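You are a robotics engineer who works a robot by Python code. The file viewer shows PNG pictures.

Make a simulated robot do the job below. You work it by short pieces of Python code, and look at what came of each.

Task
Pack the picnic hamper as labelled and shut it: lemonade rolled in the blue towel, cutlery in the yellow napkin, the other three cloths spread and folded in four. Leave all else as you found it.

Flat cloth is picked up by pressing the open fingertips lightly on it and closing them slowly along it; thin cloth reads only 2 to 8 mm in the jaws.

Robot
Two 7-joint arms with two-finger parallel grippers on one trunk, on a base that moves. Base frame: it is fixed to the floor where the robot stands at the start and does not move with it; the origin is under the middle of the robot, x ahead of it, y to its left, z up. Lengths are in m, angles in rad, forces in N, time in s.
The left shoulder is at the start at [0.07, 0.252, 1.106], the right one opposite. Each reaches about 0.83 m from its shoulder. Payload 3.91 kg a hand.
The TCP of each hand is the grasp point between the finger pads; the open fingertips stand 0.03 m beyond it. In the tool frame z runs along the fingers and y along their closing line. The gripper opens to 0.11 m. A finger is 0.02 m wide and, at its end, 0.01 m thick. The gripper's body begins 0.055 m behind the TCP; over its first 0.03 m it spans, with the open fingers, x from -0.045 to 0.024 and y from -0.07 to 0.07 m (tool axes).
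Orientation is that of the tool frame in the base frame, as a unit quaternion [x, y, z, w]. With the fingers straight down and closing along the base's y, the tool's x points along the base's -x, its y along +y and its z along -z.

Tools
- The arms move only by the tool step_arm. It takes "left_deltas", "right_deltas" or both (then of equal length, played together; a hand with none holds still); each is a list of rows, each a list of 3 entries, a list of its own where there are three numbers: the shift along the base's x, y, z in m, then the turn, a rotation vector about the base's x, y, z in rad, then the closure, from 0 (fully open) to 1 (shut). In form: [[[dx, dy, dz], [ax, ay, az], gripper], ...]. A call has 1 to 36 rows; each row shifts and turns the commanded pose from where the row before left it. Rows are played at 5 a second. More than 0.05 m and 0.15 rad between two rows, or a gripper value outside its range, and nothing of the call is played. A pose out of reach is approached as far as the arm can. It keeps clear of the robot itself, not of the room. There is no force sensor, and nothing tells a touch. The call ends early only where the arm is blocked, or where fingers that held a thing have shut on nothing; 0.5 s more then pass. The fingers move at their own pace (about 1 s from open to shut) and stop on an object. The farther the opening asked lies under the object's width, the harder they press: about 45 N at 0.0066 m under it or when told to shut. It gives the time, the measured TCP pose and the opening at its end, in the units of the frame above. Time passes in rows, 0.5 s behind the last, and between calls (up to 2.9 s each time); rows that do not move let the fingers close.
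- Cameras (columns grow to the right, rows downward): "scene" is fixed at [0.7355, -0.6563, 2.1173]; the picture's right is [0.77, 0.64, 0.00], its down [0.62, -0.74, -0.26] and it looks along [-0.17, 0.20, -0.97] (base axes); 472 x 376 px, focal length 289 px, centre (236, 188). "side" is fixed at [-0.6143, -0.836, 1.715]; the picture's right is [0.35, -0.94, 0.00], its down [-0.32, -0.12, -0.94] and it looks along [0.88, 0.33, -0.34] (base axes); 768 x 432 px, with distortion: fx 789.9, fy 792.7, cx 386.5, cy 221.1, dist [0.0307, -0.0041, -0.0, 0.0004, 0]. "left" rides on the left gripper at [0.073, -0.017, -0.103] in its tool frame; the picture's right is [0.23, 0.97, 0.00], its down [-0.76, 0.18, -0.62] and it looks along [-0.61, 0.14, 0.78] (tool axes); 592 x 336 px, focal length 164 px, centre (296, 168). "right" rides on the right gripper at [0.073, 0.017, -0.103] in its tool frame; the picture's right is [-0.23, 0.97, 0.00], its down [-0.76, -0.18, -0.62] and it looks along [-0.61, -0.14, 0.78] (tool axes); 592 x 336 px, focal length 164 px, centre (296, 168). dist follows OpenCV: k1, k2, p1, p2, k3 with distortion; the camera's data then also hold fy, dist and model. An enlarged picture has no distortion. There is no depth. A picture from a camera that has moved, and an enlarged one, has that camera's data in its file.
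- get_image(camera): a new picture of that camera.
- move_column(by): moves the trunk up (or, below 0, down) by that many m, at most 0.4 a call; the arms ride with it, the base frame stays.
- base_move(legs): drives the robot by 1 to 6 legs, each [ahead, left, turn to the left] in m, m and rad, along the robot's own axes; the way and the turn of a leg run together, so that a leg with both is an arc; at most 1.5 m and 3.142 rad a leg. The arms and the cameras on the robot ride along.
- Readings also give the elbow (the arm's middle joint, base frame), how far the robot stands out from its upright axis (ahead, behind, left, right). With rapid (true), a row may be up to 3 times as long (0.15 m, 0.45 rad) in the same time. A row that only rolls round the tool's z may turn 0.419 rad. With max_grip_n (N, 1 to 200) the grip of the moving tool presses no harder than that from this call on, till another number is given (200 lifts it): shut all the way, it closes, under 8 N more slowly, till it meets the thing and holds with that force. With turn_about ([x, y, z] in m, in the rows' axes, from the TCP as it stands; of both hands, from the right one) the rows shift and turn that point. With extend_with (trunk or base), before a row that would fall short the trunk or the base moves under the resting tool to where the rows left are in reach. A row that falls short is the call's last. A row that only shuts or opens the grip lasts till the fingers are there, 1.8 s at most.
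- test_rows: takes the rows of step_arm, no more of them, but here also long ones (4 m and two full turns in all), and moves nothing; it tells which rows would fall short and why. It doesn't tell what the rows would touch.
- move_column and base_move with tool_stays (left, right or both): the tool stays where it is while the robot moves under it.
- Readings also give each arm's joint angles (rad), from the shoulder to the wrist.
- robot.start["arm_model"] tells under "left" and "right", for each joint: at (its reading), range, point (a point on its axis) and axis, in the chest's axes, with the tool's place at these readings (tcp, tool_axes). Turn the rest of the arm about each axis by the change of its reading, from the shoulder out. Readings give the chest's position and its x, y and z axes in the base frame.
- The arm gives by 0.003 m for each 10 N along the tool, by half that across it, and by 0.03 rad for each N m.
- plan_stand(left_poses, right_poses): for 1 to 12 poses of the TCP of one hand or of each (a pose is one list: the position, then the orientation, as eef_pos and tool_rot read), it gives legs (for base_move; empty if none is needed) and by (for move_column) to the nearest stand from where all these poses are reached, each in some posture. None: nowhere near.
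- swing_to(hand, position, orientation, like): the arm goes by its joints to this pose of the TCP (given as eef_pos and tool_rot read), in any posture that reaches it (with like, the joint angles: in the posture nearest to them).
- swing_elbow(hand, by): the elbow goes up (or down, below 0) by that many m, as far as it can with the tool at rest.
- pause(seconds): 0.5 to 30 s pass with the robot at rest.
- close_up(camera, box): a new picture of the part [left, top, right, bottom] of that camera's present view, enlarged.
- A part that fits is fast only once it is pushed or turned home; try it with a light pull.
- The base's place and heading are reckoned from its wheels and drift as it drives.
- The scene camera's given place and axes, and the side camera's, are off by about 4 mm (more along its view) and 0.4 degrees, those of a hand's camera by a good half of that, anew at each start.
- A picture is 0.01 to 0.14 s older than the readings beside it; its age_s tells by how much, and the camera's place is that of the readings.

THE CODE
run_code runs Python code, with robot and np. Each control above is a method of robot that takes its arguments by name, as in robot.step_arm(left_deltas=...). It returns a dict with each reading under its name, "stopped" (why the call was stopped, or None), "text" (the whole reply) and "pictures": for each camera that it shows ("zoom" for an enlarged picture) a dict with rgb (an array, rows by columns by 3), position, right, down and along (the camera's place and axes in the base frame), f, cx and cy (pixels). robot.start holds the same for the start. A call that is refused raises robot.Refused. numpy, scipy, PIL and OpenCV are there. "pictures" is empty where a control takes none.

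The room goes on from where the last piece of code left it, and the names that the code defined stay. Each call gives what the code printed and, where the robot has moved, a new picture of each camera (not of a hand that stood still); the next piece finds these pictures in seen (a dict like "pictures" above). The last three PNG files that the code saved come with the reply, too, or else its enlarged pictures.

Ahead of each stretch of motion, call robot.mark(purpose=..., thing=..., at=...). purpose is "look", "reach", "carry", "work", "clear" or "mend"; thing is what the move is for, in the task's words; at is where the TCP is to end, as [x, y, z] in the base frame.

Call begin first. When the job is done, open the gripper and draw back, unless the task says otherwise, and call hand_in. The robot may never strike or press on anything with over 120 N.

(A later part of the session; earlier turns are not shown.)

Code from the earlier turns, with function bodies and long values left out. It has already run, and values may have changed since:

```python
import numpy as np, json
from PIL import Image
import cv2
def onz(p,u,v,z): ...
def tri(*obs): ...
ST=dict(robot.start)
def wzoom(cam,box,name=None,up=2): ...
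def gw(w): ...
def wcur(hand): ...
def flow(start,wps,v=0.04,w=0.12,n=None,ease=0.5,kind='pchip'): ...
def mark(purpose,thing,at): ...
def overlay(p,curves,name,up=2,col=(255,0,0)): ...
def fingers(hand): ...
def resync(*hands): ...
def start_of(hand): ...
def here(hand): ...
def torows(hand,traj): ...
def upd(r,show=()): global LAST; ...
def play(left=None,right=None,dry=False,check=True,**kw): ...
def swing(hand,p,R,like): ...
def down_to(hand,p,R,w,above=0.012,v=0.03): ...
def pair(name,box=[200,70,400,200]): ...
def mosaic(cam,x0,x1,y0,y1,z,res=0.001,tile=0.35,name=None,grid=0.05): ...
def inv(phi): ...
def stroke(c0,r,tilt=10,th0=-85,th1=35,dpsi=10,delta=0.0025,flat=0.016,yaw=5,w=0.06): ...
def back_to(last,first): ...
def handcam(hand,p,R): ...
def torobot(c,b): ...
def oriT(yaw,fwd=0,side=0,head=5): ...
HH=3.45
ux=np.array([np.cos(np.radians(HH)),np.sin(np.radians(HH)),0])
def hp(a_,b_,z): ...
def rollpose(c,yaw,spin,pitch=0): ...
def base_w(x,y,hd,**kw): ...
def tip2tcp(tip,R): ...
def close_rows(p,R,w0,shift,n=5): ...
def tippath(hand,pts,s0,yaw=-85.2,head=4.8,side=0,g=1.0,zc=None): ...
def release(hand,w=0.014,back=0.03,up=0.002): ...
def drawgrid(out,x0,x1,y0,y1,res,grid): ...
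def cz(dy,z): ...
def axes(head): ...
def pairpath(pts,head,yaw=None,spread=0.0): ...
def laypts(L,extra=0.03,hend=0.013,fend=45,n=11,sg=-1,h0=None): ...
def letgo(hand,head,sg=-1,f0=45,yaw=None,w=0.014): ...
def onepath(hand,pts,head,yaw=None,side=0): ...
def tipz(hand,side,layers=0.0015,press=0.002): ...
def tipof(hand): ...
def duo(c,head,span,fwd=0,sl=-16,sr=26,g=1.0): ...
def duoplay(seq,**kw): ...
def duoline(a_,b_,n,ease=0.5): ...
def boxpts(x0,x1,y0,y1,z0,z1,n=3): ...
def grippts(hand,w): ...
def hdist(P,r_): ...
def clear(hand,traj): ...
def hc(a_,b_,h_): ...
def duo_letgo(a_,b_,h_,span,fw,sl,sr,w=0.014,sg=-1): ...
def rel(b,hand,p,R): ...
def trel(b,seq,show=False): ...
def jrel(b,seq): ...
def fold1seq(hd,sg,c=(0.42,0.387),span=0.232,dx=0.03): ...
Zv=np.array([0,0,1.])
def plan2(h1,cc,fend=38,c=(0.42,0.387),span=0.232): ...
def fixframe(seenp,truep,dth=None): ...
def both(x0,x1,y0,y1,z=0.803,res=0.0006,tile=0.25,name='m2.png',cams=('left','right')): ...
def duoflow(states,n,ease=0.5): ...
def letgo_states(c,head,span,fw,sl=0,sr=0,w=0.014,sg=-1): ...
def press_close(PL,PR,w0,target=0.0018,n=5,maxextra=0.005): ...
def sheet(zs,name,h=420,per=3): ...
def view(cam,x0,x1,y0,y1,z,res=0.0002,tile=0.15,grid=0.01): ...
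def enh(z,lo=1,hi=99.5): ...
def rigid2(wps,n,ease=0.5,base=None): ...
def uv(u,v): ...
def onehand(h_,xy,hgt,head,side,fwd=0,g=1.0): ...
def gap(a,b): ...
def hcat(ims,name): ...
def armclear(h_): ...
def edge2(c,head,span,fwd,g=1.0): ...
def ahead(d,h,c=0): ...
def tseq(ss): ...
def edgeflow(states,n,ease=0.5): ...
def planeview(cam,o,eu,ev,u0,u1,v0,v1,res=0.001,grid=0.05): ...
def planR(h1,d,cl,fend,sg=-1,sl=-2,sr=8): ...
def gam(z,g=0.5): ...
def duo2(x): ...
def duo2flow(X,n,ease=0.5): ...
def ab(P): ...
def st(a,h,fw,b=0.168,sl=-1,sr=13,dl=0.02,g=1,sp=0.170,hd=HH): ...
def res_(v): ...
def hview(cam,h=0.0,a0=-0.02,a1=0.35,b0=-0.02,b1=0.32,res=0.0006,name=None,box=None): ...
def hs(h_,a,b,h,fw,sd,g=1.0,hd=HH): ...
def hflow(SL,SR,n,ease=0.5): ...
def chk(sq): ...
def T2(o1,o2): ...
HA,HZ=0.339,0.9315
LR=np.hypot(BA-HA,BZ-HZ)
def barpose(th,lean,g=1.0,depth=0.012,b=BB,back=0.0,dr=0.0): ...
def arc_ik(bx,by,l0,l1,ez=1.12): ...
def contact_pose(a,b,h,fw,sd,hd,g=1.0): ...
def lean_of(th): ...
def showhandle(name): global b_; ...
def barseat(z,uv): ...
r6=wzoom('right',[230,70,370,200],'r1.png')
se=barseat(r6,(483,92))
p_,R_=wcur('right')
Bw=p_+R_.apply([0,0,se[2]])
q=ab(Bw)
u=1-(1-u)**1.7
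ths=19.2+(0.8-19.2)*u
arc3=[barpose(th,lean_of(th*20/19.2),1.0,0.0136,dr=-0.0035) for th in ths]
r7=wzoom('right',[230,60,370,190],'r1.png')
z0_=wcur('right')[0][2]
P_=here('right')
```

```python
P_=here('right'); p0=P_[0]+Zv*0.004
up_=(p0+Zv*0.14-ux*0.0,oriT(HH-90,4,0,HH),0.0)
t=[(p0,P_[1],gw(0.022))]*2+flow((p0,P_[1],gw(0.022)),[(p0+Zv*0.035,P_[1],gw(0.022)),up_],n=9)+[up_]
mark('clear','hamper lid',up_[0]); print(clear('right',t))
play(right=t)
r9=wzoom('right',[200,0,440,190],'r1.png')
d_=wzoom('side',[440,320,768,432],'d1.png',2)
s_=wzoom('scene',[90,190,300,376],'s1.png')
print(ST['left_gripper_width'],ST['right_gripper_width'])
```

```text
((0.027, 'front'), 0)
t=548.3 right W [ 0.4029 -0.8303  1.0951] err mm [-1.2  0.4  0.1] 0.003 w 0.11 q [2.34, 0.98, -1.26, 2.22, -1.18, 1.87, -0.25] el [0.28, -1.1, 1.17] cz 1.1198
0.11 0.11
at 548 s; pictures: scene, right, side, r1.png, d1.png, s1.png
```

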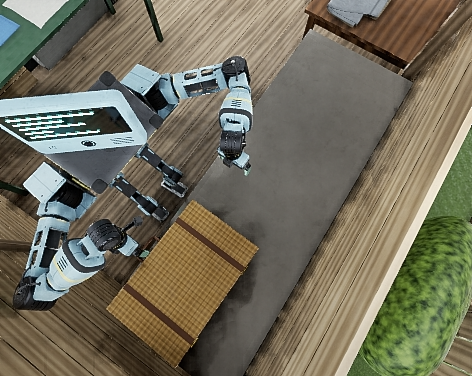

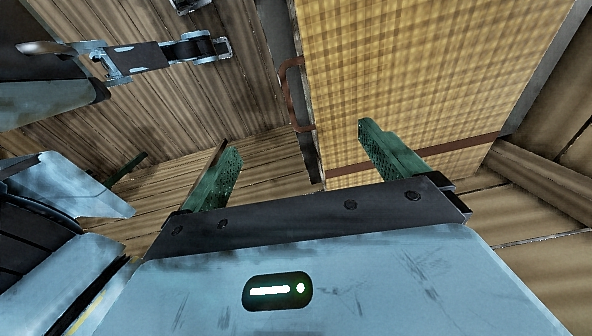

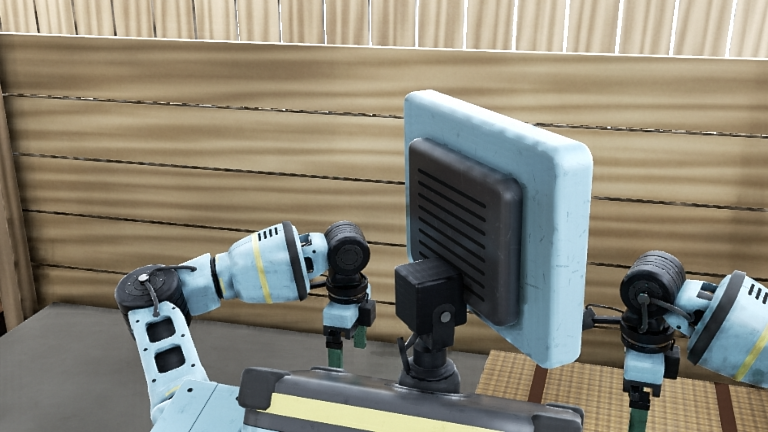

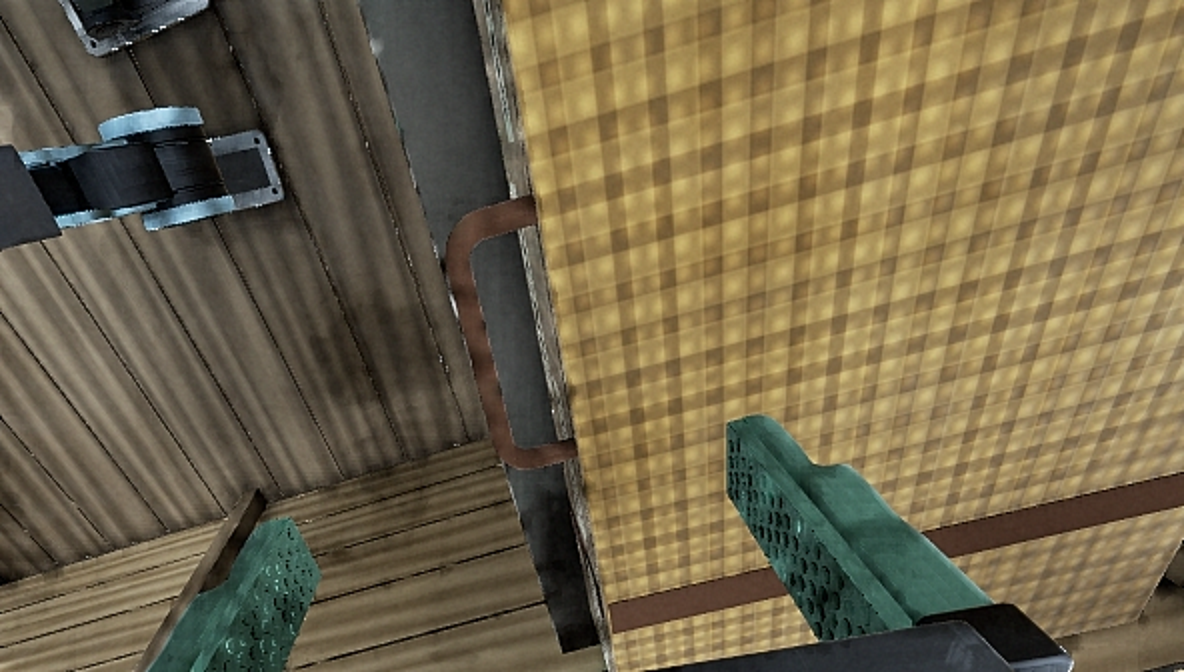

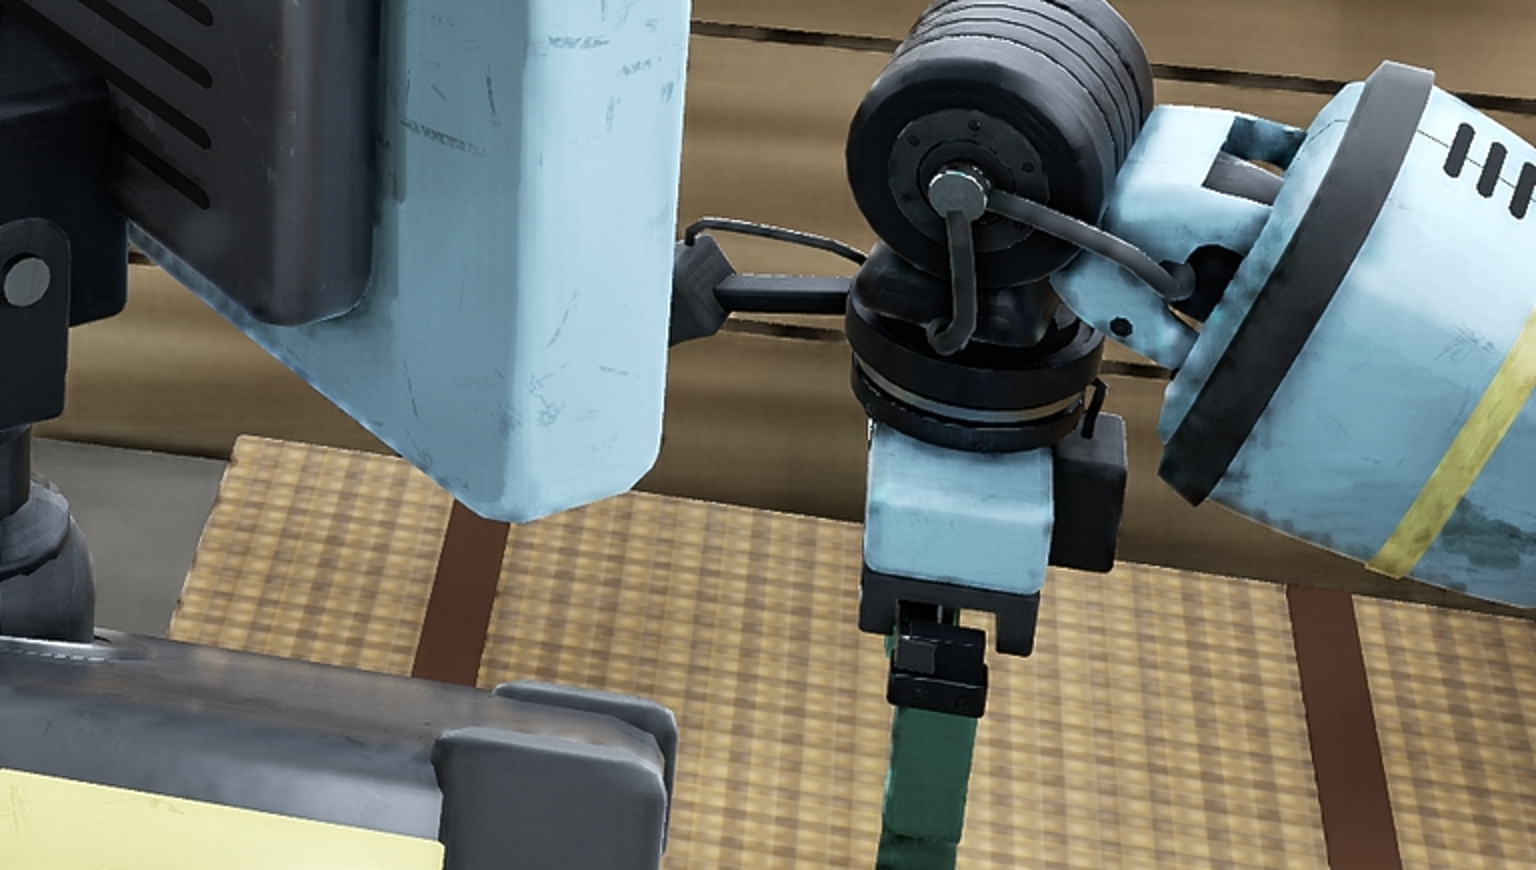

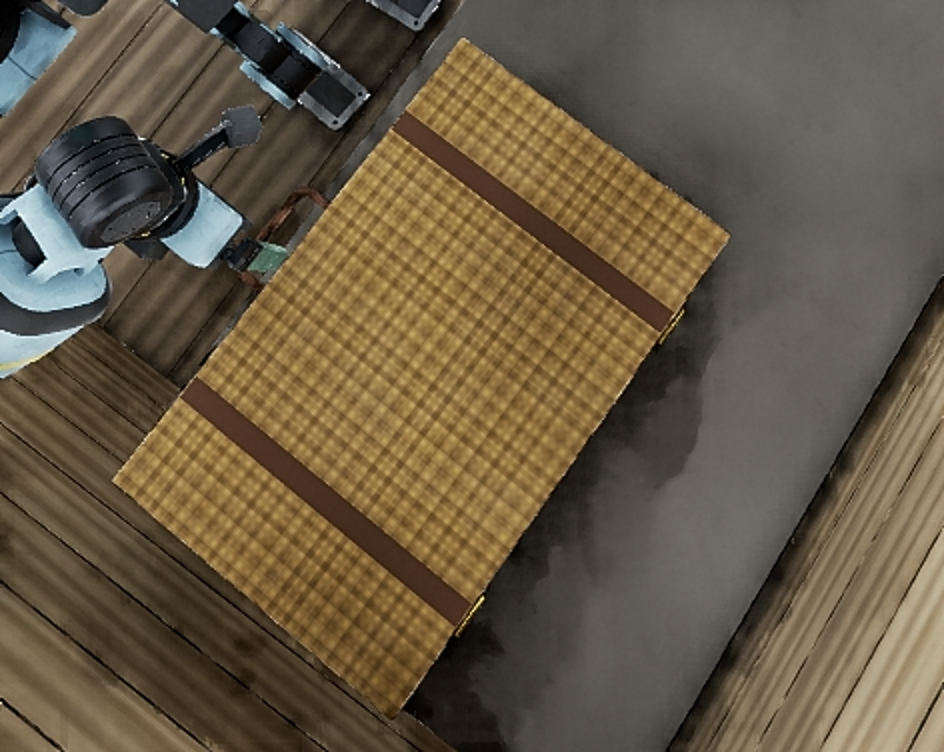

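```python
s0=robot.start['pictures']['scene']['rgb']; s1=robot.get_image(camera='scene')['pictures']['scene']['rgb']
Image.fromarray(cv2.resize(np.hstack([s0,s1]),None,fx=1.8,fy=1.8,interpolation=cv2.INTER_CUBIC)).save('cmp.png')
for nm,(u,v) in dict(FL=(462,38),BL=(730,237),BR=(394,718),FR=(112,480)).items(): print(nm,ab(onz(s_,u/2,v/2,0.942))[:2].round(3))
print('lid back-left corner',tri((d_,236/2,435/2),(s_,730/2,237/2)))
bl=wzoom('right',[200,0,440,190]); print('handle foot',tri((bl,535/2,210/2),(s_,328/2,205/2)))
Image.fromarray(cv2.resize(robot.start['pictures']['side']['rgb'],None,fx=1.6,fy=1.6,interpolation=cv2.INTER_CUBIC)).save('side0.png')
```

```text
FL [0.001 0.   ]
BL [0.338 0.003]
BR [0.337 0.522]
FR [-0.     0.525]
lid back-left corner (array([ 0.7566, -0.547 ,  0.9385]), [0.0021, 0.0021])
handle foot (array([ 0.4321, -0.7787,  0.947 ]), [0.0005, 0.0005])
at 548 s; pictures: cmp.png, side0.png
```

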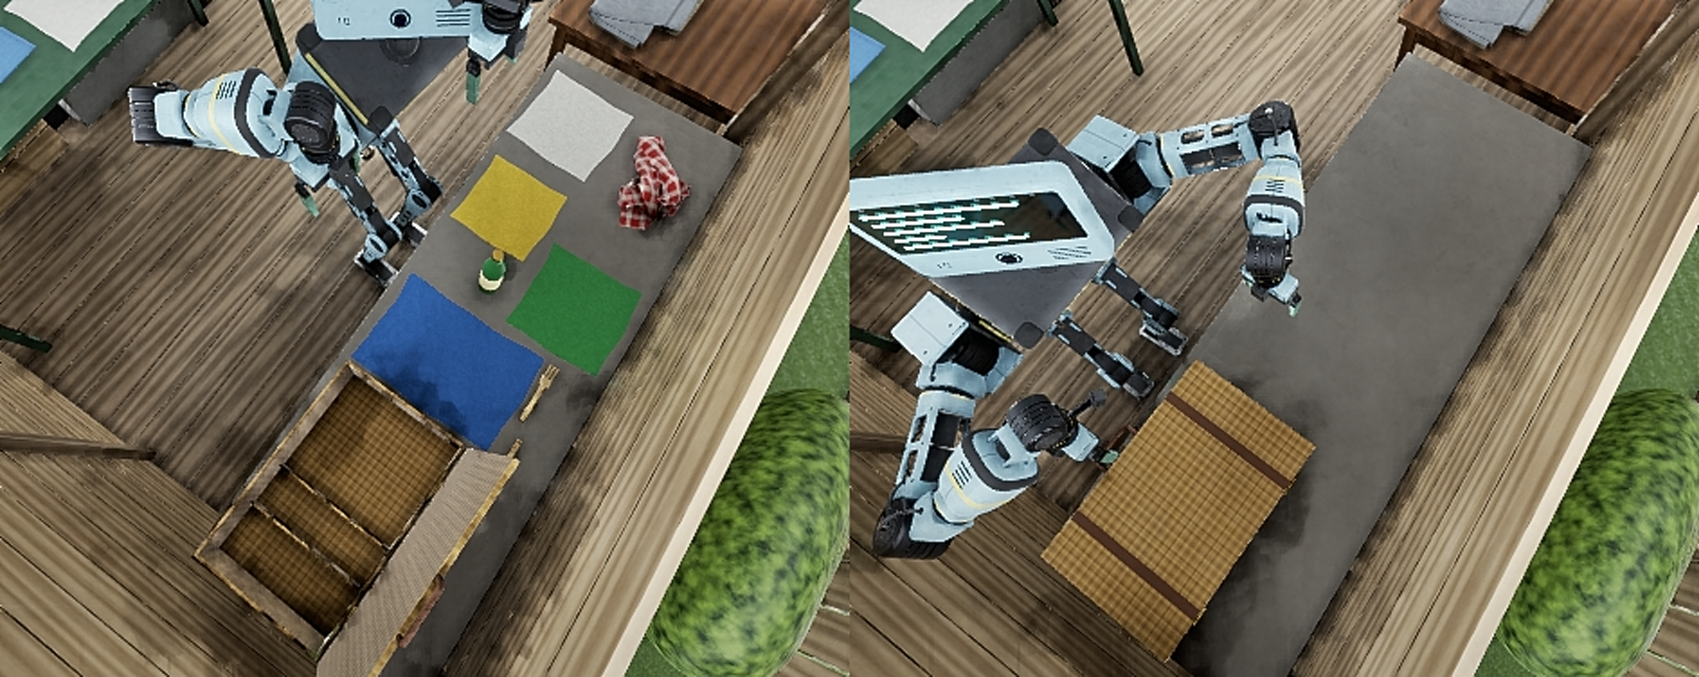

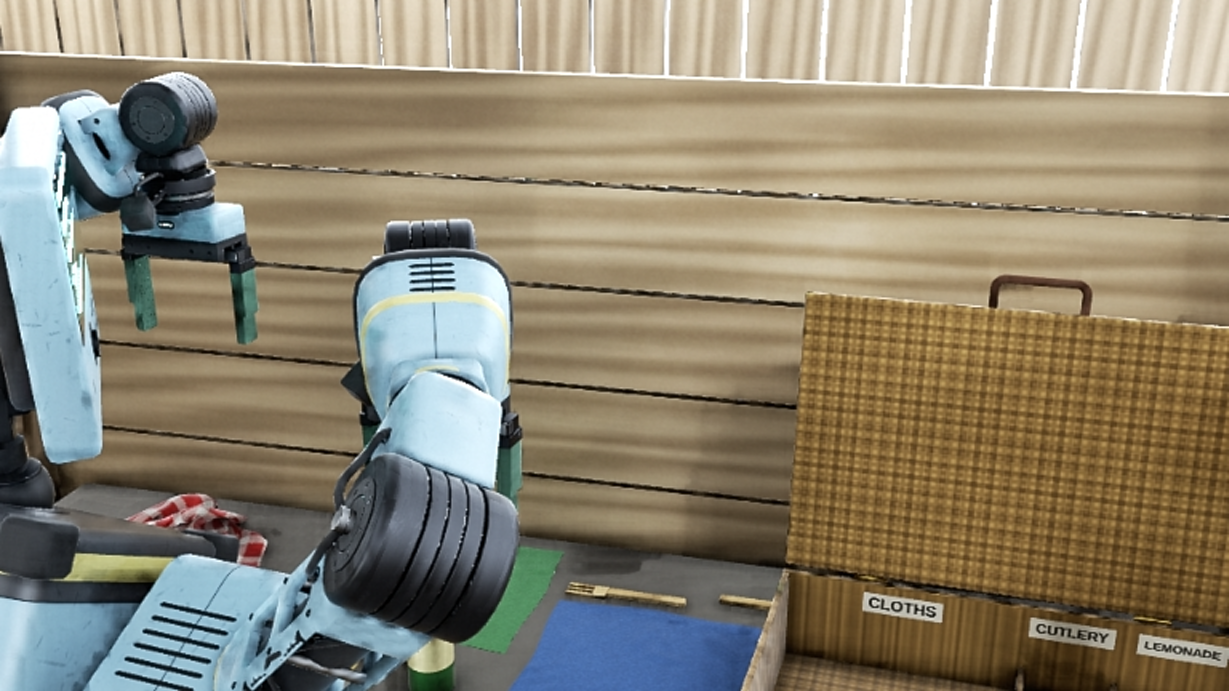

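Request:
hand_in()

```text
Handed in.
```

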